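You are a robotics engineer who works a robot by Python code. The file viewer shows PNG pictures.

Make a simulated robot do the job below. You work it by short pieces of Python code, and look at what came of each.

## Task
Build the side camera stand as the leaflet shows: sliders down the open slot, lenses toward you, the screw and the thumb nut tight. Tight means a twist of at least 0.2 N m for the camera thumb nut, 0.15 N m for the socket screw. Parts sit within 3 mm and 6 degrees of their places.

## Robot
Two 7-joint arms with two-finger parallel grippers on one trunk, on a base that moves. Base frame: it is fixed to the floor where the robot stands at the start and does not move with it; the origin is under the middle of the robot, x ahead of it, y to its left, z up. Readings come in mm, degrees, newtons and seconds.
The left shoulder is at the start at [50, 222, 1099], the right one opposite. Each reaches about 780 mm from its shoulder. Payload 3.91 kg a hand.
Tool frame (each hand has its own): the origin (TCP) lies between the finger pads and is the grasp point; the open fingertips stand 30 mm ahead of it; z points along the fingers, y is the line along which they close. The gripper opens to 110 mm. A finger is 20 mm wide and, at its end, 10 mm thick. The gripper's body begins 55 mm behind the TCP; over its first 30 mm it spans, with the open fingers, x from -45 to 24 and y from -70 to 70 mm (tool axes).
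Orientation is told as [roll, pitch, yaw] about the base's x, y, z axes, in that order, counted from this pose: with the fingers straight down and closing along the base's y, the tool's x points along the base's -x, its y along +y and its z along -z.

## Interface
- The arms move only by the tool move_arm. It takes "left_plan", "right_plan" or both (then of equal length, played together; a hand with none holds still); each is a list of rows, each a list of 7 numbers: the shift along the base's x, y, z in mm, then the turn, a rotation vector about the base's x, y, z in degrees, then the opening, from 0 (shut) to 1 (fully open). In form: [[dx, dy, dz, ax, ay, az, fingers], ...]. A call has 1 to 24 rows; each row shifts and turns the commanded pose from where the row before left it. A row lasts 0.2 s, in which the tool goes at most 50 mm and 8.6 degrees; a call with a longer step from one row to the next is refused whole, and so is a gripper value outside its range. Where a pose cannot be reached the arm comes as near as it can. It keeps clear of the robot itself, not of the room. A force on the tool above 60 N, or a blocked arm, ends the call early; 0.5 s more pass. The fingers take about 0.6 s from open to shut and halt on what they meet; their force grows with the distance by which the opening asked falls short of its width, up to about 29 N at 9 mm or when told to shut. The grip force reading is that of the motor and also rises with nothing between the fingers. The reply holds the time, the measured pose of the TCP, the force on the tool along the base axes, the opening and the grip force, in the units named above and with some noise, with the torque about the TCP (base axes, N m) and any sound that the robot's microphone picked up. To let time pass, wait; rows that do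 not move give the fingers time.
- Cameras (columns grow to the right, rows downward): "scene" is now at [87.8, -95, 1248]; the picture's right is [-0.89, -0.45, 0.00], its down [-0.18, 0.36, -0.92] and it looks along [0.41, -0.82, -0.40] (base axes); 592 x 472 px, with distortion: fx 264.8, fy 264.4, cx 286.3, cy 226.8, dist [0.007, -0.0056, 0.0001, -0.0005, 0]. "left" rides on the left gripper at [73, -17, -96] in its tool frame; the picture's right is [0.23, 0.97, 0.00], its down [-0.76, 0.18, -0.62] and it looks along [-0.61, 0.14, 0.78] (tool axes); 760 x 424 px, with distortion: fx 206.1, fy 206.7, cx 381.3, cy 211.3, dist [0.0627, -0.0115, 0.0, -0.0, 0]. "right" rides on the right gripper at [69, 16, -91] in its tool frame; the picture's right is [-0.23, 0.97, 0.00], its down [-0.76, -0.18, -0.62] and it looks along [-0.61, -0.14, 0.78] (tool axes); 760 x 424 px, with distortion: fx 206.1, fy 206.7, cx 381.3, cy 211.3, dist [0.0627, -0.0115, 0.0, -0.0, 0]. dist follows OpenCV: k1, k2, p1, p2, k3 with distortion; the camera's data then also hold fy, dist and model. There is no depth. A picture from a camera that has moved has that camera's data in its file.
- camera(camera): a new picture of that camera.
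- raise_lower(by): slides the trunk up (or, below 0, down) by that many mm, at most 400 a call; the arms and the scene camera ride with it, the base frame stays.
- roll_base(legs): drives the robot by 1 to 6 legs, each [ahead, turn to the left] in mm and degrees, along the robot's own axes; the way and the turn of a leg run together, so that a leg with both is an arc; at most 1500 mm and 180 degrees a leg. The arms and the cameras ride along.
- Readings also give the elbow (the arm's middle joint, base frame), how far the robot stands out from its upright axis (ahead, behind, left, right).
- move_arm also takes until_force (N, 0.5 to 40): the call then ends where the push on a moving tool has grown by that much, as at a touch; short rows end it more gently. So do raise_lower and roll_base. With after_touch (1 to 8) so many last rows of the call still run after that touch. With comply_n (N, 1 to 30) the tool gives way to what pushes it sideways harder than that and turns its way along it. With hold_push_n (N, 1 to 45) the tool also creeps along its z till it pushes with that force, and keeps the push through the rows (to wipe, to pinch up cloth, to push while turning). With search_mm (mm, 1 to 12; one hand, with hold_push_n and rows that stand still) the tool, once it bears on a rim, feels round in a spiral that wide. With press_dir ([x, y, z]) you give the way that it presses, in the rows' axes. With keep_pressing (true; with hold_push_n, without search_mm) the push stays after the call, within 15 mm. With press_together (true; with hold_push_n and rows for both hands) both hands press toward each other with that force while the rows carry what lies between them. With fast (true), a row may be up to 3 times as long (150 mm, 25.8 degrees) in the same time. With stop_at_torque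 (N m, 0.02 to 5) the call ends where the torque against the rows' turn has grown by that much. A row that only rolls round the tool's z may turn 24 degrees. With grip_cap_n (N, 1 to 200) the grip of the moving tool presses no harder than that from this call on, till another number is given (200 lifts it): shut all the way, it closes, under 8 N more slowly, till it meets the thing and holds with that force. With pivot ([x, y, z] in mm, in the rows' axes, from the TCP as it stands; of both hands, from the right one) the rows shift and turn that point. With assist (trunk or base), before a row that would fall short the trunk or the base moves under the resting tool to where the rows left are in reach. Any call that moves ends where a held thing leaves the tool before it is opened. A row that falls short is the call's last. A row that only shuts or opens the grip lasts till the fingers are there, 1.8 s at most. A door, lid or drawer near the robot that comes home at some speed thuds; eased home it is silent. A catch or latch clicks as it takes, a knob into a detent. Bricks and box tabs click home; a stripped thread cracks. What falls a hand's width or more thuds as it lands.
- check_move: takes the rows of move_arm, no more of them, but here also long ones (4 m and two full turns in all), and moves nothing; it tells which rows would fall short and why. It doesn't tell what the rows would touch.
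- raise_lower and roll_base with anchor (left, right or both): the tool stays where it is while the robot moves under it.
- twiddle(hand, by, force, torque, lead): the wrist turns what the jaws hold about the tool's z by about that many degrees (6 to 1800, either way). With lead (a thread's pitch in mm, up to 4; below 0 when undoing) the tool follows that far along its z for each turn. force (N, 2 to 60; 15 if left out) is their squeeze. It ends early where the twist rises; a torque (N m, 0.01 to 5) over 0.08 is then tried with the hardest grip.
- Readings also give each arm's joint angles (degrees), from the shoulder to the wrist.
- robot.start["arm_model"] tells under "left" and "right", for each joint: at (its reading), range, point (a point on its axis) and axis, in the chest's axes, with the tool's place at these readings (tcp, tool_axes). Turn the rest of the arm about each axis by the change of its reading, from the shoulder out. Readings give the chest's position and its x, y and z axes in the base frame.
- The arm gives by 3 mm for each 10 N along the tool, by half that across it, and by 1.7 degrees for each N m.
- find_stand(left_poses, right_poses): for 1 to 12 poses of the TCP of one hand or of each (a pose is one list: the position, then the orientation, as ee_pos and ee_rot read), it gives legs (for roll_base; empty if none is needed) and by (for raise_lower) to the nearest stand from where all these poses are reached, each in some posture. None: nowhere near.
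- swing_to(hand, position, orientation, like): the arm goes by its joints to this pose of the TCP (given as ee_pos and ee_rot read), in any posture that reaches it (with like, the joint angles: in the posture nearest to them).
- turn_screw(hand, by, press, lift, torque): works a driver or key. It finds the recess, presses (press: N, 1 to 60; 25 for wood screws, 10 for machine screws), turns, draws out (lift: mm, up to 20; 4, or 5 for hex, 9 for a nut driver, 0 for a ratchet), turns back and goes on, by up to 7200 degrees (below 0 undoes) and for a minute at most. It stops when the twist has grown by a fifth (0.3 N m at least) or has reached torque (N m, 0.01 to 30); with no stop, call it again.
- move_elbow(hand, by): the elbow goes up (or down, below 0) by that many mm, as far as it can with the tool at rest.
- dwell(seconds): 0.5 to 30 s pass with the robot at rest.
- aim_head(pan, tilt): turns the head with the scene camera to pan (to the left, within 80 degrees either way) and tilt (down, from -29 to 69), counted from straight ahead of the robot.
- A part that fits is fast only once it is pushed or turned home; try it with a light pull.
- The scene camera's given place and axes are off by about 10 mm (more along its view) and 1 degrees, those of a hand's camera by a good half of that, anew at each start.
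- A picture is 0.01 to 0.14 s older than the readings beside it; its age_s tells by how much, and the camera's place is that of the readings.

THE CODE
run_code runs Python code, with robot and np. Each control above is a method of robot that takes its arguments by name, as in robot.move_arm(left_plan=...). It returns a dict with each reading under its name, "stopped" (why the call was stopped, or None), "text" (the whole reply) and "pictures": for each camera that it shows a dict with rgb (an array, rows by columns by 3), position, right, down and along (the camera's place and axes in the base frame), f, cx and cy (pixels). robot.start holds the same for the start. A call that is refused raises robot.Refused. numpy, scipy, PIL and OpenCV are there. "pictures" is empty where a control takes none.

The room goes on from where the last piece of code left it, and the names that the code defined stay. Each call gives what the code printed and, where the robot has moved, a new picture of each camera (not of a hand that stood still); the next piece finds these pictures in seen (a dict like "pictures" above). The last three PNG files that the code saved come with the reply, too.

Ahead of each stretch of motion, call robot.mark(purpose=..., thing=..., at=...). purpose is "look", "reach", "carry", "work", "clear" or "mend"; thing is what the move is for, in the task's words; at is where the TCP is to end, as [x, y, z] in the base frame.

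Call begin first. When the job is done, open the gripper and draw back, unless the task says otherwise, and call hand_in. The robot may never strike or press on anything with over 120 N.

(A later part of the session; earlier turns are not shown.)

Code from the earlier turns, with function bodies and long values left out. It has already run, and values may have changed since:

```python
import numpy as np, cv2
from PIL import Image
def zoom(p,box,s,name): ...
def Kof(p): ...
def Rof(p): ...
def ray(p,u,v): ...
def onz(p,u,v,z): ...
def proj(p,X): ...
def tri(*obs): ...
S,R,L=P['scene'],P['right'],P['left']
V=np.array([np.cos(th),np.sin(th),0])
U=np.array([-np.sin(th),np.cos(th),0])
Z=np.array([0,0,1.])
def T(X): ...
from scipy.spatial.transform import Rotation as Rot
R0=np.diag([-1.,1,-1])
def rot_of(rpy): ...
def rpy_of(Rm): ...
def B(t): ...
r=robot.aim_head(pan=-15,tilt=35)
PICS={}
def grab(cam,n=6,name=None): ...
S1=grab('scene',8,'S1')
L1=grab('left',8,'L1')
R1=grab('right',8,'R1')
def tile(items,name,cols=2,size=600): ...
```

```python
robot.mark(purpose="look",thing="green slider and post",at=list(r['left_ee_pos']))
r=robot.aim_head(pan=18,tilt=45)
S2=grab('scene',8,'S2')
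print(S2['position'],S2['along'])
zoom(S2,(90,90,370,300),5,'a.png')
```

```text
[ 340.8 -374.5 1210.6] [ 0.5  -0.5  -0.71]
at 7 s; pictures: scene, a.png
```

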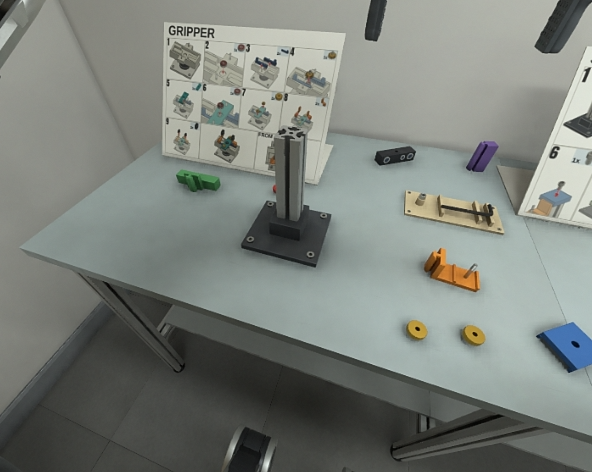

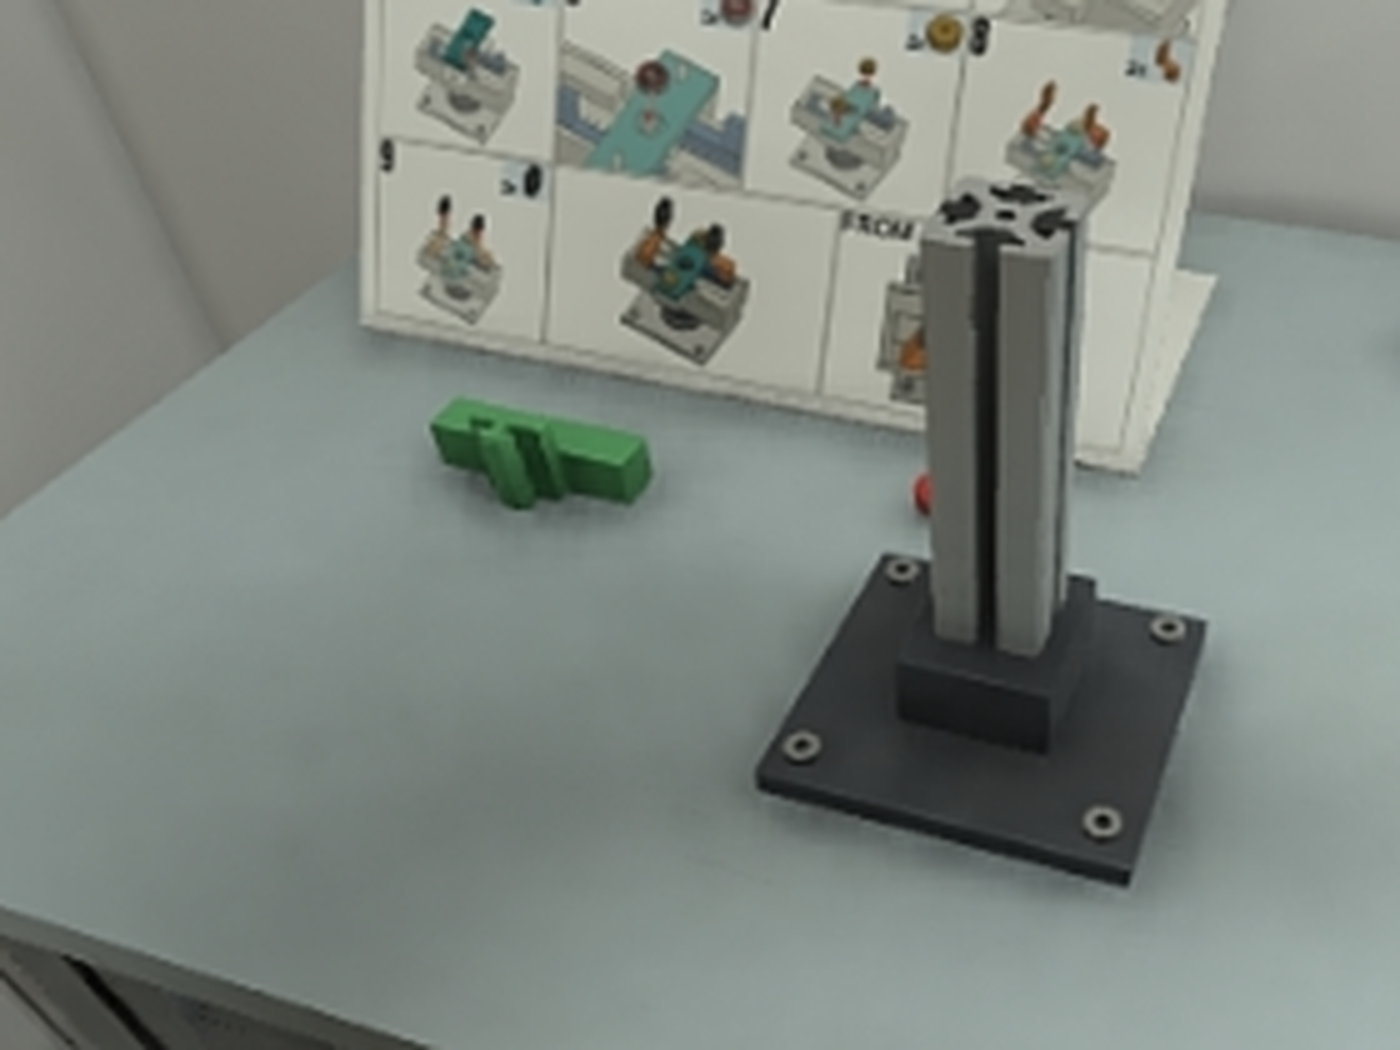

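```python
from scipy.ndimage import map_coordinates
from scipy.optimize import least_squares, minimize
TB=np.array([V,U,Z])  # base->table
for n,p,c in (('S0',S,'scene'),('R0',R,'right'),('L0',L,'left')):
    q=dict(p);q['cam']=c;PICS[n]=q
CAL={c:np.zeros(6) for c in ('scene','left','right')}
def pose(p,cal=None):
    if isinstance(p,str):p=PICS[p]
    c=(cal or CAL)[p['cam']];Rm=TB@Rof(p);o=TB@p['position']
    return o+Rm@c[:3],Rm@Rot.from_rotvec(np.radians(c[3:])).as_matrix()
def pcam(p,c):
    x=c[:,0]/c[:,2];y=c[:,1]/c[:,2];k1,k2,p1,p2,k3=p['dist'];r2=x*x+y*y;f=1+k1*r2+k2*r2*r2
    return np.c_[p['f']*(x*f+2*p1*x*y+p2*(r2+2*x*x))+p['cx'],p['fy']*(y*f+p1*(r2+2*y*y)+2*p2*x*y)+p['cy']]
def pj(p,X,cal=None):
    if isinstance(p,str):p=PICS[p]
    o,Rm=pose(p,cal);return pcam(p,(np.atleast_2d(np.array(X,float))-o)@Rm)
def ry(p,u,v):
    if isinstance(p,str):p=PICS[p]
    x=cv2.undistortPointsIter(np.array([[[u,v]]],float),Kof(p),np.array(p['dist'],float),None,None,(3,80,1e-10))[0,0]
    o,Rm=pose(p);d=Rm@np.array([x[0],x[1],1.]);return o,d/np.linalg.norm(d)
def oz(p,u,v,z):
    o,d=ry(p,u,v);return o+d*(z-o[2])/d[2]
def tr(*obs):
    A=np.zeros((3,3));b=np.zeros(3);rs=[]
    for p,u,v in obs:
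        o,d=ry(p,u,v);M=np.eye(3)-np.outer(d,d);A+=M;b+=M@o;rs.append((o,d))
    X=np.linalg.solve(A,b);return X,[round(float(np.linalg.norm(np.cross(X-o,d))),1) for o,d in rs]
def samp(img,uv,order=1):
    return np.stack([map_coordinates(img[:,:,k].astype(float),[uv[...,1],uv[...,0]],order=order,mode='nearest') for k in range(3)],-1)
def symc(pn,uv,X,rho,srch=2.0):
    p=PICS[pn];c0=pj(p,X)[0];J=np.array([pj(p,X+[1,0,0])[0]-c0,pj(p,X+[0,1,0])[0]-c0])
    g=np.array([(a,b) for a in np.linspace(-1,1,15) for b in np.linspace(0,1,8) if a*a+b*b<=1])*rho@J
    x0,y0=int(uv[0])-40,int(uv[1])-40
    img=np.array(Image.fromarray(p['rgb']).crop((x0,y0,x0+81,y0+81))).astype(np.float32)
    img=cv2.resize(cv2.GaussianBlur(img,(0,0),0.5),None,fx=4,fy=4,interpolation=cv2.INTER_CUBIC)
    def cost(c):
        a=samp(img,(c+g-[x0,y0]+.5)*4-.5);b=samp(img,(c-g-[x0,y0]+.5)*4-.5);m=np.r_[a,b].mean(0)
        return ((a-b)**2).sum()/(((a-m)**2).sum()+((b-m)**2).sum()+1e-6)
    cs=[np.array(uv)+[a,b] for a in np.arange(-srch,srch+.1,.5) for b in np.arange(-srch,srch+.1,.5)]
    c=min(cs,key=cost);rr=minimize(cost,c,method='Nelder-Mead',options=dict(xatol=.01,fatol=1e-4,initial_simplex=[c,c+[.3,0],c+[0,.3]]))
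    return rr.x,rr.fun
man={'ps1':dict(S1=(92,356),S2=(250,239),S0=(192,262),L0=(102.5,138.5),L1=(478.5,131),R1=(707,97)),
'ps2':dict(S1=(173,337.5),S2=(310,254),S0=(231.5,262),L0=(34.5,75.5),L1=(428,118),R1=(627,114)),
'ps3':dict(S1=(177.5,288),S2=(323,215),L1=(412,164),R1=(607,160.5)),
'ps4':dict(S2=(270,203.5),L0=(62,149)),
'yn1':dict(S1=(338,336.5),S2=(474.5,334),S0=(322,274.5),R0=(241.5,132),L1=(301.5,38),R1=(494,113)),
'yn2':dict(S1=(295.5,359),S2=(417,328.5),S0=(294,279),R0=(279.5,154),L1=(348.5,40),R1=(539.5,91.5)),
'bh':dict(S1=(399,305.5),S2=(575.5,344),S0=(366.5,268.5),R0=(161.5,85.5),L1=(219.5,32),R1=(430,142)),
'rn':dict(L0=(43,156.5),R1=(657,174)),
'ph':dict(S1=(94.5,225),S2=(290.7,132.5)),
'th1':dict(S1=(258,250),S2=(408.5,210.5),R0=(229.5,214),L1=(339,176)),
'th2':dict(S1=(253.3,233.4),S2=(409,194.5),R0=(218,225.5),L1=(337.5,197)),
'th3':dict(S1=(327,238.3),S2=(498.5,229),R0=(155,172.5),L1=(268,161)),
'qs1':dict(S1=(456,302.5),R0=(85,12.5),R1=(379,146)),
'qs2':dict(S1=(403,246),R0=(64.5,92),L1=(183,111),R1=(393,201)),
'pk1':dict(S1=(458,280),R0=(45,12.5),L1=(117,15),R1=(371.5,164)),
'pk2':dict(S1=(489,273),R1=(342,171)),
}
RHO=dict(ps=8,yn=8,bh=10,rn=8,ph=5,th=5,qs=6,pk=9)
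PT={};OBS={}
for k,d in man.items():
    PT[k]=tr(*[(n,)+uv for n,uv in d.items()])[0]
    for n,uv in d.items():
        c,f=symc(n,uv,PT[k],RHO[k[:2]],1.5);print(k,n,c-uv,round(f,2),end=' | ')
        if f<0.35:OBS[(k,n)]=c
    print()
```

```text
ps1 S1 [-0.51 -0.12] 0.07 | ps1 S2 [-0.12 -0.48] 0.03 | ps1 S0 [-0.32 -0.01] 0.29 | ps1 L0 [-0.59  0.37] 0.18 | ps1 L1 [0.93 0.34] 0.1 | ps1 R1 [ 1.17 -1.42] 0.6 | 
ps2 S1 [-0.   -0.01] 0.04 | ps2 S2 [ 0.11 -0.23] 0.03 | ps2 S0 [ 1.59 -0.5 ] 0.15 | ps2 L0 [-1.1   0.21] 0.08 | ps2 L1 [0.55 0.36] 0.07 | ps2 R1 [ 1.46 -2.16] 0.47 | 
ps3 S1 [ 0.03 -0.15] 0.18 | ps3 S2 [ 0.27 -0.1 ] 0.3 | ps3 L1 [-0.35  0.33] 0.05 | ps3 R1 [1.37 1.27] 0.24 | 
ps4 S2 [-0.01 -0.27] 0.23 | ps4 L0 [-0.23  0.74] 0.62 | 
yn1 S1 [ 0.05 -0.11] 0.0 | yn1 S2 [ 0.08 -0.27] 0.0 | yn1 S0 [-0.11  0.3 ] 0.07 | yn1 R0 [-0.02  0.43] 0.01 | yn1 L1 [-0.25  0.15] 0.01 | yn1 R1 [-0.17  0.21] 0.01 | 
yn2 S1 [-0.08 -0.31] 0.0 | yn2 S2 [ 0.14 -0.09] 0.01 | yn2 S0 [-0.21 -0.37] 0.09 | yn2 R0 [-0.27  0.32] 0.02 | yn2 L1 [-0.44  0.09] 0.01 | yn2 R1 [-0.58  0.83] 0.01 | 
bh S1 [-0.12  0.2 ] 0.0 | bh S2 [-0.43 -0.08] 0.0 | bh S0 [0.05 0.16] 0.02 | bh R0 [ 0.26 -0.09] 0.0 | bh L1 [-0.34 -0.07] 0.0 | bh R1 [-0.16 -0.05] 0.0 | 
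rn L0 [0.14 0.52] 0.03 | rn R1 [ 0.14 -0.26] 0.07 | 
ph S1 [-0.01 -0.02] 0.01 | ph S2 [-0.    0.08] 0.01 | 
th1 S1 [-0.19  0.28] 0.0 | th1 S2 [0.12 0.22] 0.0 | th1 R0 [ 0.56 -0.94] 0.21 | th1 L1 [0.06 0.1 ] 0.0 | 
th2 S1 [0.06 0.03] 0.03 | th2 S2 [1.61 0.13] 0.78 | th2 R0 [ 0.01 -0.04] 0.11 | th2 L1 [ 1.04 -0.64] 0.19 | 
th3 S1 [0.01 0.17] 0.01 | th3 S2 [ 0.23 -0.3 ] 0.02 | th3 R0 [-0.29 -0.43] 0.01 | th3 L1 [-0.07 -0.24] 0.02 | 
qs1 S1 [-0.43  0.3 ] 0.15 | qs1 R0 [-0.03  0.15] 0.02 | qs1 R1 [ 0.69 -0.99] 0.01 | 
qs2 S1 [-0.34  2.1 ] 0.62 | qs2 R0 [ 0.42 -0.34] 0.64 | qs2 L1 [ 2.04 -1.43] 0.28 | qs2 R1 [ 0.75 -1.82] 1.12 | 
pk1 S1 [0.03 0.82] 0.05 | pk1 R0 [-0.03 -0.49] 0.1 | pk1 L1 [ 0.49 -0.27] 0.04 | pk1 R1 [-0.11  0.22] 0.04 | 
pk2 S1 [-0.47  0.7 ] 0.07 | pk2 R1 [-0.04 -0.57] 0.07 |
at 7 s; pictures: none, as the robot has not moved
```

```python
tile([(L1,(300,175),30),(L1,(470,210),30),(R1,(303,208),30),(R1,(472,175),30)],'a.png',2,600)
zoom(S1,(40,0,300,150),5,'b.png')
```

```text
at 7 s; pictures: a.png, b.png
```

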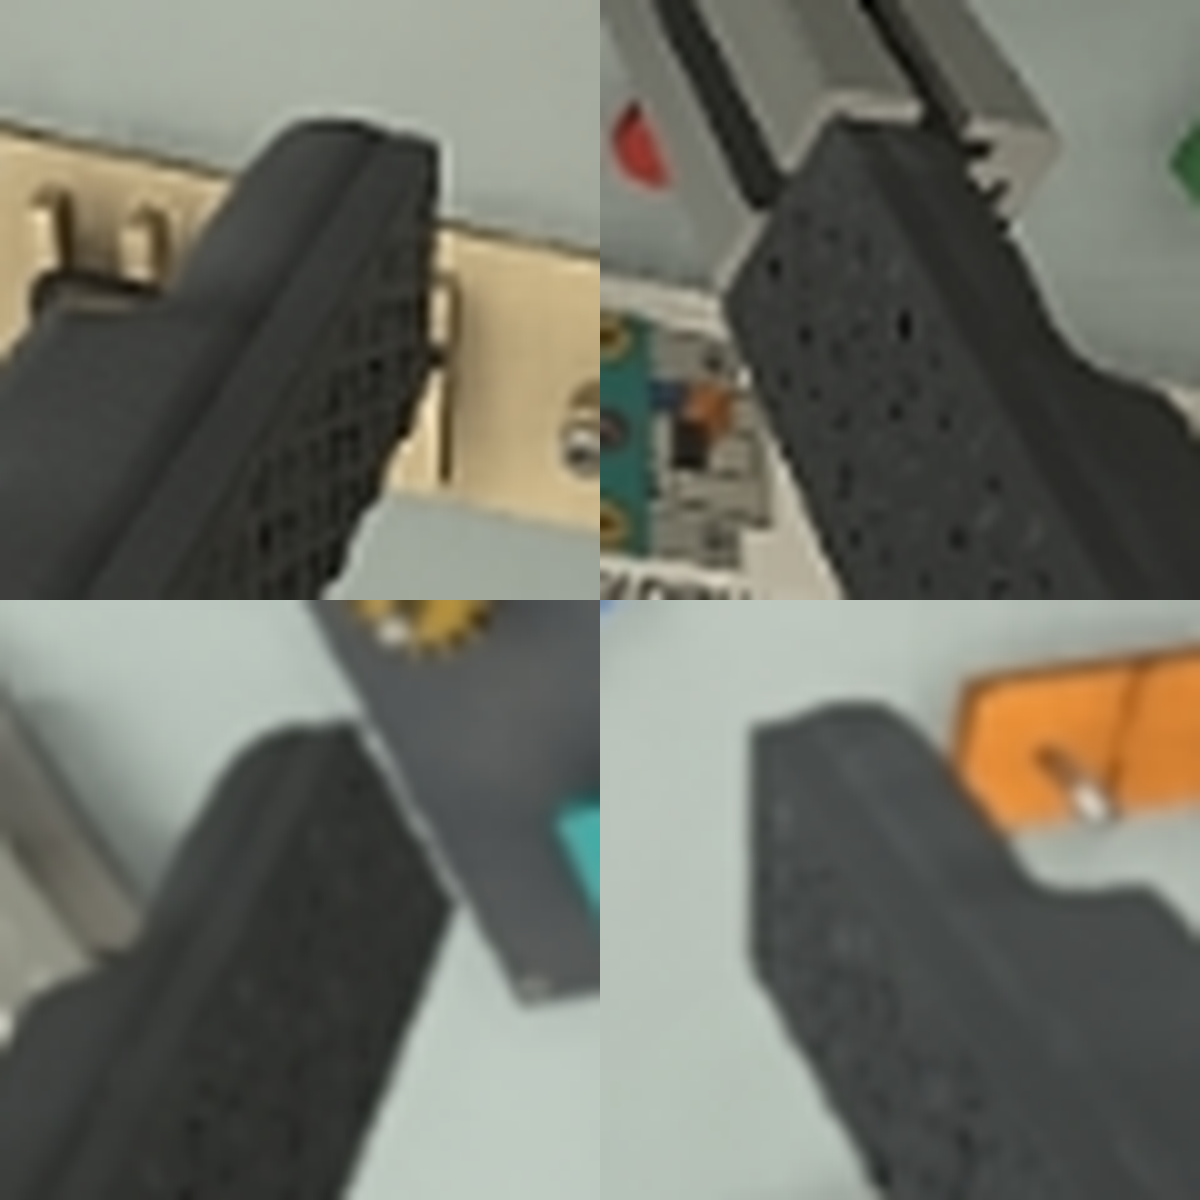

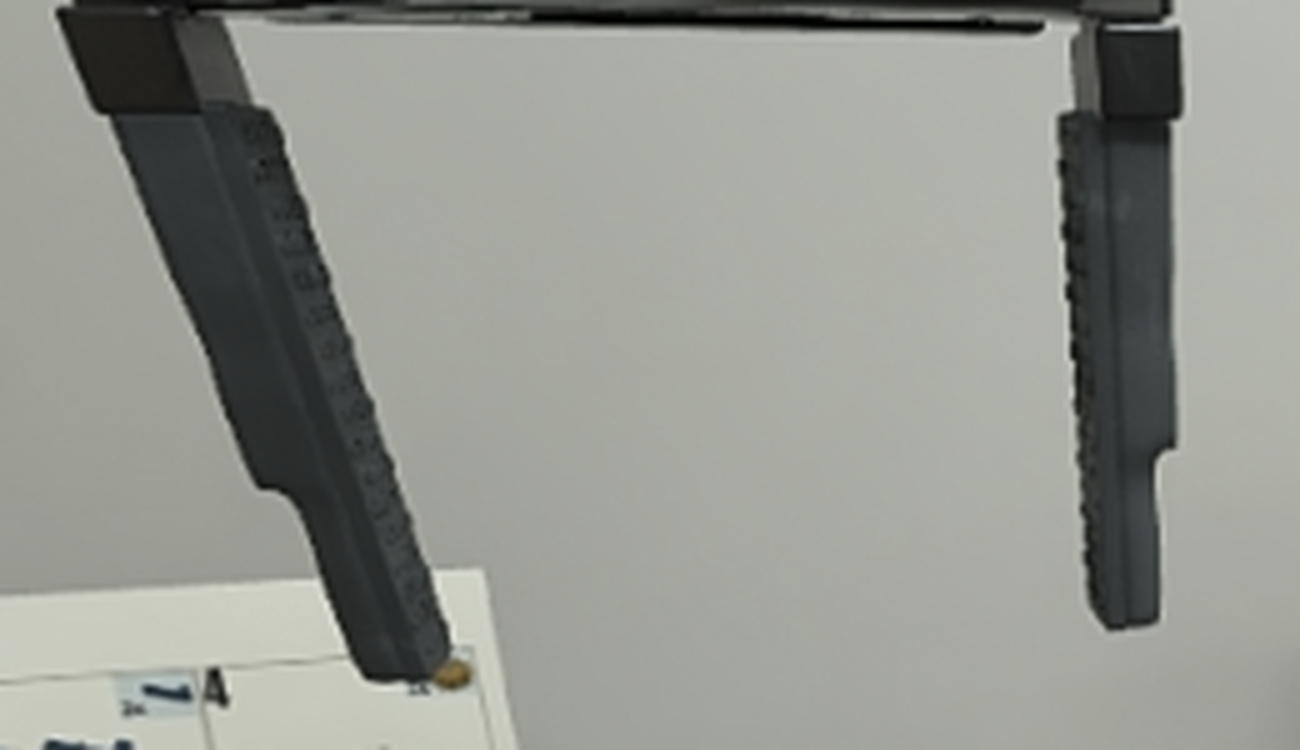

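```python
def orth(M):
    u,s,vt=np.linalg.svd(M);return u@vt
MT={'left':np.array([73.3,-17.,-96.3]),'right':np.array([69.3,16.,-91.])}
MR={'left':orth(np.array([[.2272,.9739,0],[-.7608,.1775,-.6242],[-.6079,.1418,.7812]]).T),
    'right':orth(np.array([[-.2272,.9739,0],[-.7608,-.1775,-.6242],[-.6079,-.1418,.7812]]).T)}
def tcp_of(p):
    if isinstance(p,str):p=PICS[p]
    h=p['cam'];Rt=orth(TB@Rof(p)@MR[h].T);return TB@p['position']-Rt@MT[h],Rt
def now(h):
    p=robot.camera(camera=h)['pictures'][h];p['cam']=h;return tcp_of(p)
FO=[('L1','L1',1,-55,(313.5,159.0)),('L1','L1',-1,-55,(312,183.5)),('L1','L1',1,55,(463,191.5)),('L1','L1',-1,55,(451.7,209)),
('R1','R1',1,-55,(308,189.7)),('R1','R1',-1,-55,(318,207.5)),('R1','R1',1,55,(456.7,157)),('R1','R1',-1,55,(456.7,181.5)),
('S1','L1',-1,55,(129.9,130.3)),('S1','L1',-1,-55,(257.3,120)),('S1','L1',1,-55,(261,125.6)),('S1','L1',1,55,(126,135.5))]
FW=np.array([9.,30.])
def BA(verbose=True,sig=0.2):
    global FW
    keys=[k for k in PT if sum(1 for a in OBS if a[0]==k)>=2];cams=list(CAL)
    bypic={}
    for (k,n),c in OBS.items():
        if k in keys: bypic.setdefault(n,[]).append((keys.index(k),c,k))
    def res(x):
        cal={c:x[6*i:6*i+6] for i,c in enumerate(cams)};fw=x[18:20];X=x[20:].reshape(-1,3);out=[]
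        for n,l in bypic.items():
            out.append(((pj(n,X[[a[0] for a in l]],cal)-np.array([a[1] for a in l]))/sig).ravel())
        for n,hn,sx,y,uv in FO:
            t,Rt=tcp_of(hn);out.append((pj(n,t+Rt@[sx*fw[0],y,fw[1]],cal)[0]-uv)/0.5)
        for c in cams:
            s=1 if c=='scene' else .6;out.append(cal[c]/(s*np.array([8,8,14,.8,.8,.8])))
        out.append([(fw[0]-9.5)/1,(fw[1]-30)/.4])
        return np.concatenate(out)
    x0=np.r_[np.concatenate([CAL[c] for c in cams]),FW,np.concatenate([PT[k] for k in keys])]
    s=least_squares(res,x0,loss='soft_l1',f_scale=1.5);x=s.x
    for i,c in enumerate(cams):CAL[c]=x[6*i:6*i+6]
    FW=x[18:20];sd=np.sqrt(np.diag(np.linalg.inv(s.jac.T@s.jac)))
    for i,k in enumerate(keys):PT[k]=x[20+3*i:23+3*i]
    if verbose:
        for i,c in enumerate(cams):print(c,CAL[c],'sd',sd[6*i:6*i+6])
        print('FW',FW)
        for i,k in enumerate(keys):print(k,PT[k],sd[20+3*i:23+3*i])
        j=0
        for n,l in bypic.items():
            e=s.fun[j:j+2*len(l)].reshape(-1,2)*sig;j+=2*len(l)
            print(n,len(l),'rms %.2f'%np.sqrt((e**2).mean()),[(a[2],ee.round(1).tolist()) for a,ee in zip(l,e) if np.hypot(*ee)>.7])
        print('fingers',s.fun[j:j+2*len(FO)]*.5)
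BA()
```

```text
scene [-1.32  3.86 19.93 -1.15 -0.1   0.11] sd [0.4  0.55 0.44 0.06 0.05 0.03]
left [-5.66 -2.63 -9.75 -0.39  0.1  -0.23] sd [0.32 0.44 0.58 0.08 0.05 0.03]
right [  0.59  -0.11 -17.58  -0.01  -0.09   0.35] sd [0.28 0.41 0.5  0.06 0.04 0.03]
FW [ 9.28 29.95]
ps1 [779.59 297.18 833.63] [0.6  0.52 0.78]
ps2 [779.41 184.96 833.23] [0.66 0.41 0.87]
ps3 [881.48 184.58 833.36] [0.86 0.49 0.99]
yn1 [716.2  -62.24 831.32] [0.44 0.25 0.68]
yn2 [699.86  11.79 831.33] [0.44 0.24 0.7 ]
bh [ 741.71 -186.8   832.11] [0.45 0.33 0.7 ]
rn [941.86 300.32 831.39] [1.04 0.69 0.87]
ph [ 845.23  242.5  1012.74] [2.63 1.14 1.56]
th1 [959.48  21.65 821.48] [1.65 0.47 1.68]
th2 [1020.52   21.94  824.3 ] [2.09 0.57 1.89]
th3 [ 958.59 -143.18  822.32] [1.36 0.68 1.33]
qs1 [ 726.25 -293.55  823.45] [0.6  0.56 0.99]
pk1 [ 758.04 -320.82  839.18] [0.53 0.51 0.83]
pk2 [ 758.06 -391.52  838.9 ] [0.68 0.76 1.06]
S1 13 rms 0.10 []
S2 9 rms 0.12 []
S0 5 rms 0.51 [('ps2', [-1.6, 0.3])]
L0 3 rms 0.05 []
L1 10 rms 0.40 [('th2', [-1.7, 0.0])]
R1 8 rms 0.10 []
R0 8 rms 0.29 [('th1', [-0.4, 0.9])]
fingers [ 0.16  0.15  1.01 -1.26 -1.09 -0.75 -0.7   0.47  0.04 -0.47  0.34  0.47
 -0.97  0.19 -0.76 -1.17  0.17 -1.53 -0.5  -0.17 -0.62 -0.45 -0.55 -0.24]
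at 7 s; pictures: none, as the robot has not moved
```

```python
for k in (('ps2','S0'),('th2','L1'),('th1','R0')):OBS.pop(k)
FO=[f for i,f in enumerate(FO) if i not in (1,8)]
BA(False);print(CAL,FW,PT['ph'],PT['ps1'],PT['th1'])
def rect(pn,c,h,z,size=600,grid=10):
    # top view: up=+v, left=+u
    p=PICS[pn];a=np.linspace(h,-h,size);vv,uu=np.meshgrid(c[0]+a,c[1]+a,indexing='ij')
    uv=pj(p,np.c_[vv.ravel(),uu.ravel(),np.full(vv.size,z)]).reshape(size,size,2).astype(np.float32)
    im=cv2.remap(p['rgb'],uv[...,0],uv[...,1],cv2.INTER_LANCZOS4);ov=im.copy()
    if grid:
        for g in np.arange(np.ceil((c[0]-h)/grid)*grid,c[0]+h,grid):
            y=int(round((c[0]+h-g)/(2*h)*(size-1)));cv2.line(ov,(0,y),(size,y),(255,255,0),1);cv2.putText(im,'%d'%g,(2,y-2),0,.4,(255,0,0),1);cv2.putText(ov,'%d'%g,(2,y-2),0,.4,(255,0,0),1)
        for g in np.arange(np.ceil((c[1]-h)/grid)*grid,c[1]+h,grid):
            x=int(round((c[1]+h-g)/(2*h)*(size-1)));cv2.line(ov,(x,0),(x,size),(255,255,0),1);cv2.putText(im,'%d'%g,(x+2,size-4),0,.4,(255,0,0),1);cv2.putText(ov,'%d'%g,(x+2,size-4),0,.4,(255,0,0),1)
    return cv2.addWeighted(im,.75,ov,.25,0)
def mont(ims,name,cols=2):
    while len(ims)%cols:ims.append(np.zeros_like(ims[0]))
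    Image.fromarray(np.vstack([np.hstack(ims[i:i+cols]) for i in range(0,len(ims),cols)])).save(name)
ph=PT['ph']
ot=tr(('S1',275+165/9-.5,265+216/9-.5),('L1',343-(600-480)/8-.5,138-222/8-.5),('R1',528-(553-480)/8-.5,190-(750-480)/8-.5));print(ot)
pt=tr(('S1',205+835/9-.5,165+95/9-.5),('S2',488.5,143.5),('S0',90+940/4-.5,130+274/4-.5),('R0',325/3-.5,713/3-.5));print(pt)
gt=tr(('S2',90+630/5-.5,90+460/5-.5),('L1',550-352/8-.5,227-265/8-.5),('L0',452/3.5-.5,40+622/3.5-.5));print(gt)
gt=tr(('S2',90+630/5-.5,90+460/5-.5),('L1',550-352/8-.5,227-265/8-.5));print(gt)
mont([rect('S1',ph,32,ph[2],480),rect('S2',ph,32,ph[2],480),rect('L1',ot[0]+[20,0,0],32,ot[0][2],480),rect('S1',pt[0],32,pt[0][2],480),rect('S2',pt[0],32,pt[0][2],480),rect('R0',pt[0],32,pt[0][2],480)],'a.png',3)
tile([(S2,(483,156),22),(S1,(297,186),22),(S,(325,206),22),(R,(118,229),26),(S2,(198,180),26),(S,(147,242),22)],'b.png',3,480)
```

```text
{'scene': array([-1.41,  4.45, 19.68, -1.09, -0.07,  0.1 ]), 'left': array([-6.  , -2.16, -9.85, -0.3 ,  0.14, -0.22]), 'right': array([  0.51,   0.17, -17.3 ,   0.07,  -0.09,   0.36])} [ 9.14 29.97] [ 844.04  242.   1013.21] [779.31 296.95 833.7 ] [958.21  21.63 823.05]
(array([806.11, -13.45, 854.15]), [1.8, 2.7, 1.0])
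(array([1164.87, -129.66,  890.35]), [2.4, 1.8, 1.0, 3.4])
(array([918.23, 458.15, 827.97]), [12.7, 12.0, 19.7])
(array([896.29, 427.75, 848.82]), [0.8, 0.8])
at 7 s; pictures: a.png, b.png
```

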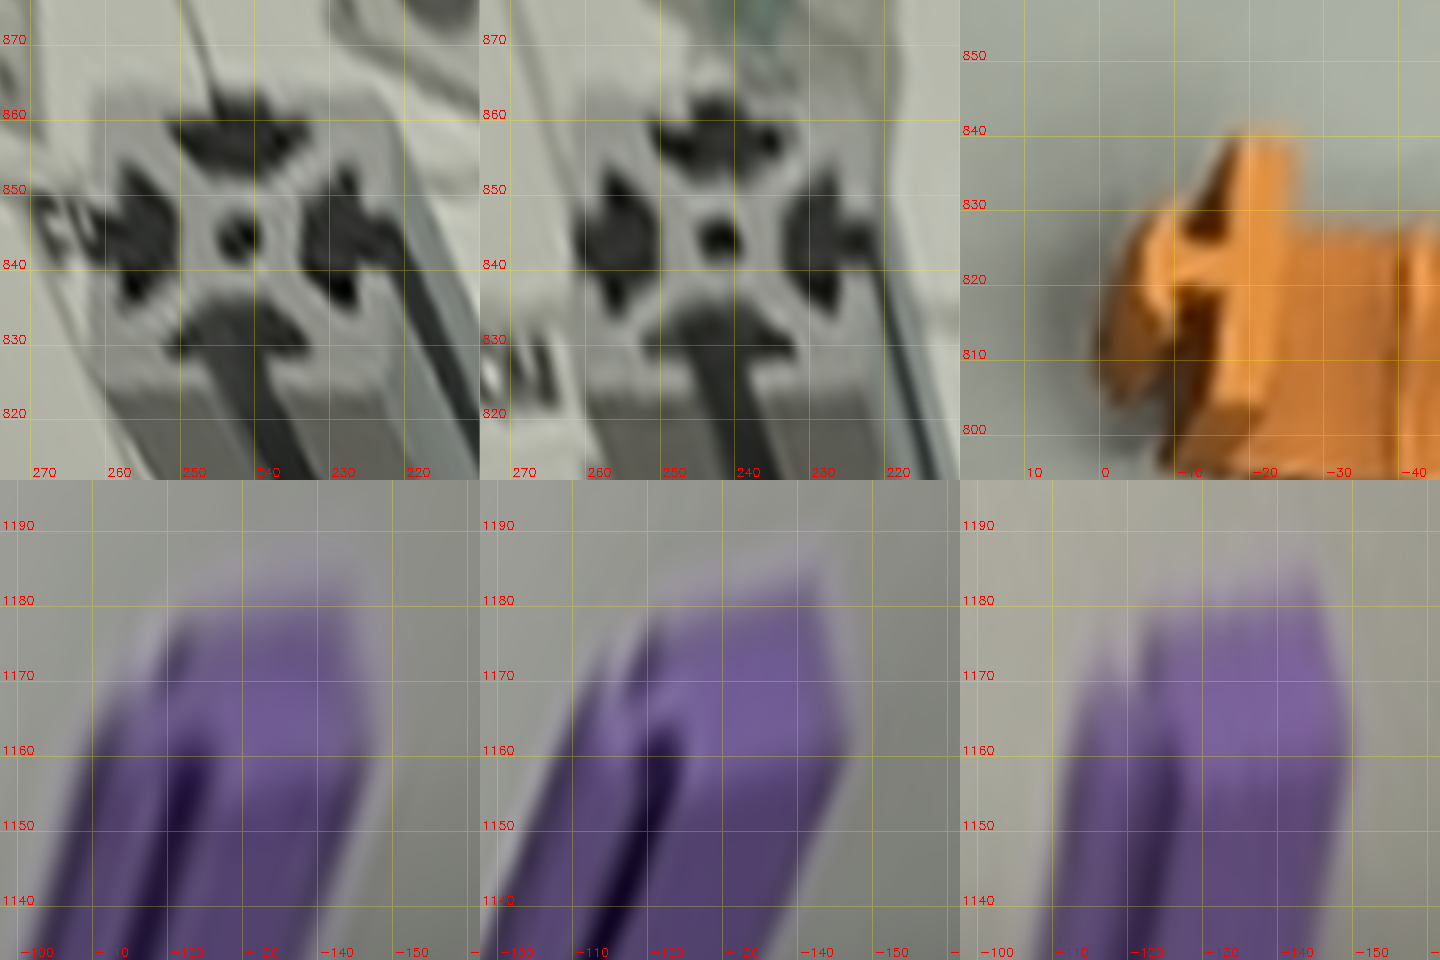

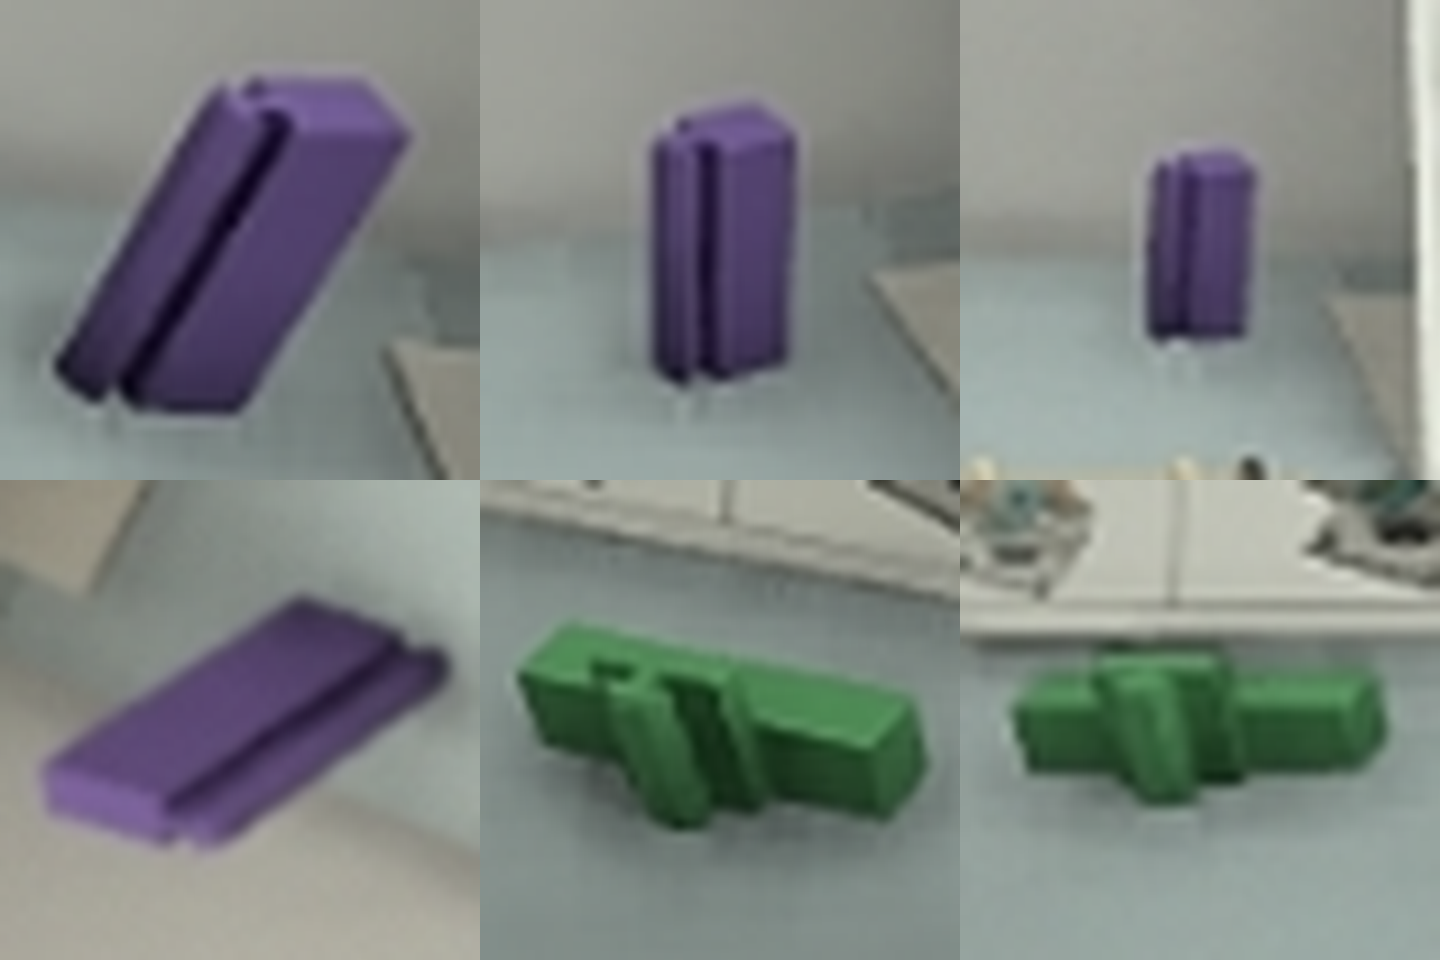

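```python
AM=robot.start['arm_model']
def fk(h,q,full=False):
    m=AM[h];Rm=np.eye(3);t=np.zeros(3);ps=[];ax=[]
    for i in range(7):
        a=np.array(m['axis'][i]);a=a/np.linalg.norm(a);p=np.array(m['point'][i])
        ps.append(Rm@p+t);ax.append(Rm@a)
        th=np.radians(q[i]-m['at'][i]);K=np.array([[0,-a[2],a[1]],[a[2],0,-a[0]],[-a[1],a[0],0]]);Ri=np.eye(3)+np.sin(th)*K+(1-np.cos(th))*K@K
        t=t+Rm@(p-Ri@p);Rm=Rm@Ri
    P_=Rm@np.array(m['tcp'])+t;Rt=Rm@np.array(m['tool_axes']).T
    return (P_,Rt,np.array(ps),np.array(ax)) if full else (P_,Rt)
def chest(r): return TB@np.array(r['chest position']),orth(TB@np.array(r['chest axes']).T)
def ik(h,t,Rt,q0,ch,it=60,lim=True):
    c,Rc=ch;tt=Rc.T@(np.array(t)-c);RR=Rc.T@Rt;q=np.array(q0,float);rg=np.array(AM[h]['range']);mid=rg.mean(1);hw=(rg[:,1]-rg[:,0])/2
    for k in range(it):
        P_,Rm,ps,ax=fk(h,q,True);e=np.r_[tt-P_,200*Rot.from_matrix(RR@Rm.T).as_rotvec()]
        if np.linalg.norm(e)<.3 and k>2:break
        J=np.r_[np.cross(ax,P_-ps).T,200*ax.T];n=(q-mid)/hw;w=np.ones(7)
        for _ in range(2):
            Jw=J*w;Ji=(w[:,None]*Jw.T)@np.linalg.inv(Jw@Jw.T+100*np.eye(6));dq=Ji@e
            w=np.where((abs(n)>.9)&(dq*n>0),np.clip((1-abs(n))*10,.02,1),1)
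        if k<3:dq+=(np.eye(7)-Ji@J)@(-.05*n**5)
        dq=np.degrees(dq);dq*=min(1,15/abs(dq).max());q=np.clip(q+dq,rg[:,0],rg[:,1])
    return q,np.linalg.norm(e),Rc@ps[3]+c
def Rz(a):return Rot.from_euler('z',a,degrees=True).as_matrix()
def Ry(a):return Rot.from_euler('y',a,degrees=True).as_matrix()
def Rx(a):return Rot.from_euler('x',a,degrees=True).as_matrix()
def ori(yaw,pitch=0,roll=0): return Rz(yaw)@Ry(pitch)@Rx(roll)@R0   # table axes; pitch<0: fingers point along yaw direction, camera below
def bpose(t,Rt): return [float(a) for a in np.r_[TB.T@np.array(t,float),rpy_of(TB.T@Rt)]]
ch=chest(r);print(ch[0])
for h in ('left','right'):
    P_,Rt=fk(h,r[h+'_joint angles']);print(ch[1]@P_+ch[0],now(h)[0])
print('wheel',oz('S2',255,435,120)-ch[0],oz('R1',462,12,100)-ch[0])
def endstand(legs):
    x,y,hd=r['robot x, y, heading'];p=np.array([x,y,0.])
    for a,t in legs:
        p+=a*np.array([np.cos(np.radians(hd+t/2)),np.sin(np.radians(hd+t/2)),0]);hd+=t
    return (TB@p)[:2],hd+62.7
for v in (1000,1040,1080,1120,1170):
    s=robot.find_stand(right_poses=[bpose([v,-135,900],ori(102))]);print(v,s['legs'],s['by'],s['legs'] and endstand(s['legs']))
for v in (1170,1220,1260,1300):
    s=robot.find_stand(right_poses=[bpose([v,-135,1000],ori(0,-80))]);print(v,s['legs'],s['by'],s['legs'] and endstand(s['legs']))
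print('edge',oz('S2',20,250,819),oz('S2',591,428,819),'back',oz('S2',330,132,819),oz('S2',500,151,819))
print('leaflets',oz('S2',162,155,819),oz('S2',317.5,184,819),oz('S1',335,222,819),oz('S1',310.5,189,819))
print('tops',tr(('S2',346,33),('S1',136.5,114),('S0',233,151.5)),tr(('S1',322,100),('S0',343,149.5),('L1',192.5,315)))
print('leg',oz('S2',397,465,0),oz('S2',178,371,0))
```

```text
[ 361.71  102.3  1098.4 ]
[ 764.33   87.95 1176.54] [ 763.91   88.94 1176.53]
[ 640.15 -271.14 1166.77] [ 639.6  -270.99 1168.3 ]
wheel [ 207.54  163.79 -978.4 ] [ 192.05  -17.93 -998.4 ]
1000 [[75.0, 0.0], [0.0, 15.0]] 0.0 (array([436.2 , 105.29]), 15.200000000000003)
1040 [[75.0, 0.0], [0.0, 30.0]] 0.0 (array([436.2 , 105.29]), 30.200000000000003)
1080 [[75.0, 0.0], [0.0, 60.0]] 0.0 (array([436.2 , 105.29]), 60.2)
1120 [[75.0, 0.0], [0.0, 60.0]] 0.0 (array([436.2 , 105.29]), 60.2)
1170 [[75.0, 0.0], [0.0, 60.0]] 0.0 (array([436.2 , 105.29]), 60.2)
1170 [[75.0, 0.0], [0.0, 15.0]] 0.0 (array([436.2 , 105.29]), 15.200000000000003)
1220 [[75.0, 0.0], [0.0, 30.0]] 0.0 (array([436.2 , 105.29]), 30.200000000000003)
1260 [[75.0, 0.0], [0.0, 60.0]] 0.0 (array([436.2 , 105.29]), 60.2)
1300 [[75.0, 0.0], [0.0, 60.0]] 0.0 (array([436.2 , 105.29]), 60.2)
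edge [637.04 688.36 819.  ] [ 645.59 -180.09  819.  ] back [1254.84  245.61  819.  ] [1287.71 -212.02  819.  ]
leaflets [990.75 643.46 819.  ] [994.25 221.84 819.  ] [1020.32 -190.34  819.  ] [1207.14 -188.52  819.  ]
tops (array([1144.94,  222.11, 1080.04]), [0.7, 0.2, 0.5]) (array([1167.56, -188.92, 1082.21]), [1.0, 1.0, 0.9])
leg [ 650.12 -202.3     0.  ] [671.55 661.25   0.  ]
at 7 s; pictures: scene
```

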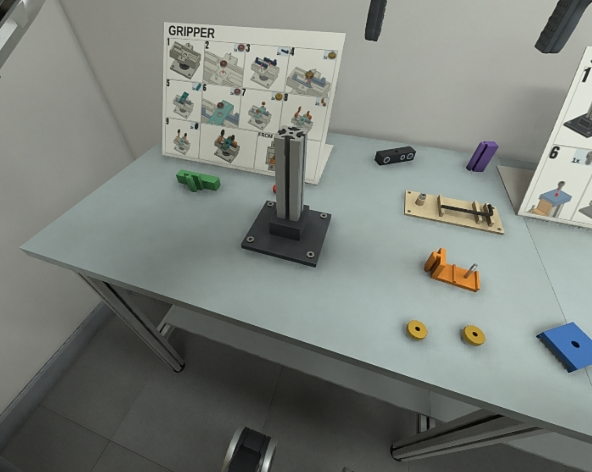

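```python
def box(x0,x1,y0,y1,z0,z1): return (np.array([[x0,y0],[x1,y0],[x1,y1],[x0,y1]],float),z0,z1)
def cyl(x,y,rad,z0,z1,n=24): a=np.arange(n)*2*np.pi/n;return (np.c_[x+rad*np.cos(a),y+rad*np.sin(a)],z0,z1)
def cast(prs,o,D):
    best=np.full(len(D),np.inf);N=np.zeros((len(D),3))
    for poly,z0,z1 in prs:
        e=np.roll(poly,-1,0)-poly;n=np.c_[e[:,1],-e[:,0],0*e[:,0]];n/=np.linalg.norm(n,axis=1)[:,None]
        d=np.r_[(n[:,:2]*poly).sum(1),z1,-z0];n=np.r_[n,[[0,0,1],[0,0,-1]]]
        den=D@n.T;den[abs(den)<1e-9]=1e-9;t=(d-n@o)/den
        tin=np.where(den<0,t,-np.inf);k=tin.argmax(1);tin=tin.max(1);tout=np.where(den>0,t,np.inf).min(1)
        hit=(tin<tout)&(tin>0)&(tin<best);best[hit]=tin[hit];N[hit]=n[k[hit]]
    return best,N
def edges(prs):
    E=[]
    for poly,z0,z1 in prs:
        for a,b in zip(poly,np.roll(poly,-1,0)):
            E+= [[[*a,z0],[*b,z0]],[[*a,z1],[*b,z1]],[[*a,z0],[*a,z1]]]
    return np.array(E,float)
def vis(pn,prs,t,Rm,step=1.0):
    p=PICS[pn];o=Rm.T@(pose(p)[0]-t);E=edges(prs);a=pj(p,E[:,0]@Rm.T+t);b=pj(p,E[:,1]@Rm.T+t)
    n=np.clip((np.linalg.norm(a-b,axis=1)/step).astype(int),1,120);idx=np.repeat(np.arange(len(E)),n);s=np.concatenate([(np.arange(k)+.5)/k for k in n])
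    X=E[idx,0]+(E[idx,1]-E[idx,0])*s[:,None];w=np.cross(X-o,E[idx,1]-E[idx,0]);w*=.03/(np.linalg.norm(w,axis=1)[:,None]+1e-9)
    t1,n1=cast(prs,o,X+w-o);t2,n2=cast(prs,o,X-w-o);dist=np.linalg.norm(X-o,axis=1)
    t1=np.minimum(t1,9);t2=np.minimum(t2,9)
    ok=(abs(np.minimum(t1,t2)-1)*dist<.6)&((abs(t1-t2)*dist>1.)|((n1*n2).sum(1)<.85))
    uv=pj(p,X@Rm.T+t);H,W=p['rgb'].shape[:2];ok&=(uv[:,0]>3)&(uv[:,1]>3)&(uv[:,0]<W-4)&(uv[:,1]<H-4)
    for hn,gap in p.get('hands',[]):
        tt,Rt=tcp_of(hn);g=gap/2;oo=Rt.T@(pose(p)[0]-tt)
        F=[box(-11.5,11.5,g-.5,g+14,-60,31.5),box(-11.5,11.5,-g-14,-g+.5,-60,31.5),box(-45,26,-70,70,-100,-53)]
        ok&=cast(F,oo,(X@Rm.T+t-tt)@Rt-oo)[0]>1.01
    return idx[ok],s[ok]
def wpts(model,x,idx,s):
    prs,t,Rm=model(x);E=edges(prs);return (E[idx,0]+(E[idx,1]-E[idx,0])*s[:,None])@Rm.T+t
def fit(model,x0,sig,pics,ranges=(3,2,1.5,1.2),thr=4,verbose=True):
    x=dict(x0);free=list(sig)
    for rg in ranges:
        M=[]
        for pn in pics:
            x['pic']=pn;idx,s=vis(pn,*model(x))
            if not len(idx):continue
            uv=pj(pn,wpts(model,x,idx,s));d=pj(pn,wpts(model,x,idx,s+.01))-uv;nr=np.c_[-d[:,1],d[:,0]];nr/=np.linalg.norm(nr,axis=1)[:,None]+1e-12
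            ks=np.arange(-rg-.5,rg+.51,.125);c=samp(PICS[pn]['rgb'],uv[:,None]+nr[:,None]*ks[None,:,None],3)
            g=np.linalg.norm(c[:,8:]-c[:,:-8],axis=2);kk=ks[4:-4];j=g.argmax(1);gm=g.max(1);ok=(j>0)&(j<len(kk)-1)&(gm>thr)
            M.append((pn,idx[ok],s[ok],(uv+nr*kk[j][:,None])[ok],nr[ok],np.sqrt(np.minimum(gm[ok],40)/40)))
        def res(z):
            y=dict(x);y.update(zip(free,z));out=[]
            for pn,idx,s,tg,nr,w in M:
                y['pic']=pn;out.append(((pj(pn,wpts(model,y,idx,s))-tg)*nr).sum(1)*w/.5)
            o=np.concatenate(out);o=np.sign(o)*np.sqrt(np.log1p(o*o))
            return np.r_[o,[(y[k]-x0[k])/sig[k] for k in free]]
        so=least_squares(res,[x[k] for k in free],diff_step=None);x.update(zip(free,map(float,so.x)))
    x.pop('pic',None)
    if verbose:print({k:round(x[k],2) for k in free},'n',len(so.fun),'rms %.2f'%(.5*np.sqrt((so.fun**2).mean())))
    return x
def show(model,x,pics,name,cols=2,size=600,c=None,h=None,draw=True):
    ims=[]
    for pn in pics:
        y=dict(x,pic=pn);uv=pj(pn,wpts(model,y,*vis(pn,*model(y),step=.8)))
        if c is None: cc=(uv.max(0)+uv.min(0))/2;hh=int((uv.max(0)-uv.min(0)).max()*.62+3)
        else: cc=pj(pn,c)[0];hh=int(max(np.linalg.norm(pj(pn,np.array(c)+e*h)[0]-cc) for e in np.eye(3)))
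        x0,y0=int(cc[0])-hh,int(cc[1])-hh;s=size/(2*hh)
        im=np.array(Image.fromarray(PICS[pn]['rgb']).crop((x0,y0,x0+2*hh,y0+2*hh)).resize((size,size),Image.LANCZOS))
        if draw:
            for u,v in (uv-[x0,y0]+.5)*s-.5: cv2.circle(im,(int(round(u)),int(round(v))),1,(255,0,255),-1)
        ims.append(im);print(pn,'x0,y0,s',x0,y0,round(s,3),end='; ')
    print();mont(ims,name,cols)
def foot(x,h):
    a,b,n,w,w2=x['fa'],x['fb'],x['fn'],x['fw'],x['fw2']
    return [box(0,a,-n,n,x.get('fz',0),h),(np.array([[a,-w],[a+1.5,-w],[b,-w2],[b,w2],[a+1.5,w],[a,w]]),x.get('fz',0),h)]
FOOT=dict(fa=5.7,fb=10.7,fn=2.7,fw=7.5,fw2=4)
def place(x):
    t=np.array([x['v'],x['u'],x['z']]);Rm=Rz(x['yaw'])@Ry(x.get('ry',0))@Rx(x.get('rx',0))
    if 'ref' in x and 'pic' in x:   # held: pose given as at picture 'ref'
        t0,Ra=tcp_of(x['ref']);hn=[a for a,g in PICS[x['pic']]['hands'] if PICS[a]['cam']==PICS[x['ref']]['cam']][0];t1,Rb=tcp_of(hn)
        D=Rb@Ra.T;t=t1+D@(t-t0);Rm=D@Rm
    return t,Rm
def m_green(x): return (foot(x,x['h'])+[box(-x['pt'],0,-x['pw'],x['pw'],0,x['h']),box(-x['bd'],-x['pt'],-x['bw'],x['bw'],x['b0'],x['b1'])],)+place(x)
def m_post(x):
    w=x['w'];s=x['s'];l=w-x['lip'];c=x['cw'];k=x['core'];H=-x['H'];prs=[box(-k,k,-k,k,H,0)]
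    q=[box(l,w,s,w,H,0),box(s,w,l,w,H,0),(np.array([[k-3,k],[k,k-3],[c+3,c],[l,c],[l,l],[c,l],[c,c+3]]),H,0)]
    for a in (0,90,180,270): prs+=[(p@Rz(a)[:2,:2].T,z0,z1) for p,z0,z1 in q]
    return (prs,)+place(x)
a=oz('S2',172+(520-480)/9.23-.5,154+(675-480)/9.23-.5,845);b=oz('S2',172+(872-480)/9.23-.5,154+(748-480)/9.23-.5,845);print(a,b,np.linalg.norm(a-b))
yw=np.degrees(np.arctan2((a-b)[1],(a-b)[0]))+90;c=(a+b)/2+Rz(yw)@[8,0,0]
G=dict(FOOT,v=c[0],u=c[1],z=820,yaw=yw,h=38,pt=8,pw=18,bd=30,bw=47,b0=1,b1=25)
G=fit(m_green,G,dict(v=5,u=5,z=3,yaw=5,h=4,pt=1,pw=2,bd=3,bw=4,b0=2,b1=3),['S2','L1','L0','S0'],(2,1.5,1.2,1,1))
show(m_green,G,['S2','L1','L0','S0'],'a.png')
PICS['L1']['hands']=[('L1',110)]
PO=dict(v=ph[0],u=ph[1],z=ph[2],yaw=0,w=20,s=4,lip=4.5,cw=10,core=8,H=145)
PO=fit(m_post,PO,dict(v=3,u=3,z=3,yaw=3,w=1,s=1,lip=1,cw=1,core=1,H=5),['S1','S2','L1','R1'],(2,1.5,1,1))
show(m_post,PO,['S1','S2','L1','R1'],'b.png')
```

```text
[895.59 527.31 845.  ] [895.73 431.28 845.  ] 96.02785383133403
{'v': 893.37, 'u': 485.36, 'z': 817.58, 'yaw': 179.72, 'h': 39.68, 'pt': 8.26, 'pw': 17.77, 'bd': 31.14, 'bw': 49.25, 'b0': 0.12, 'b1': 22.66} n 978 rms 0.27
S2 x0,y0,s 167 150 10.0; L1 x0,y0,s 488 166 10.0; L0 x0,y0,s 103 182 8.824; S0 x0,y0,s 122 218 12.5; 
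{'v': 840.47, 'u': 239.95, 'z': 1015.36, 'yaw': -0.6, 'w': 21.04, 's': 3.72, 'lip': 1.05, 'cw': 10.15, 'core': 9.82, 'H': 147.0} n 2381 rms 0.31
S1 x0,y0,s 45 199 4.688; S2 x0,y0,s 228 109 4.839; L1 x0,y0,s 419 138 7.5; R1 x0,y0,s 634 96 4.412;
at 7 s; pictures: a.png, b.png
```

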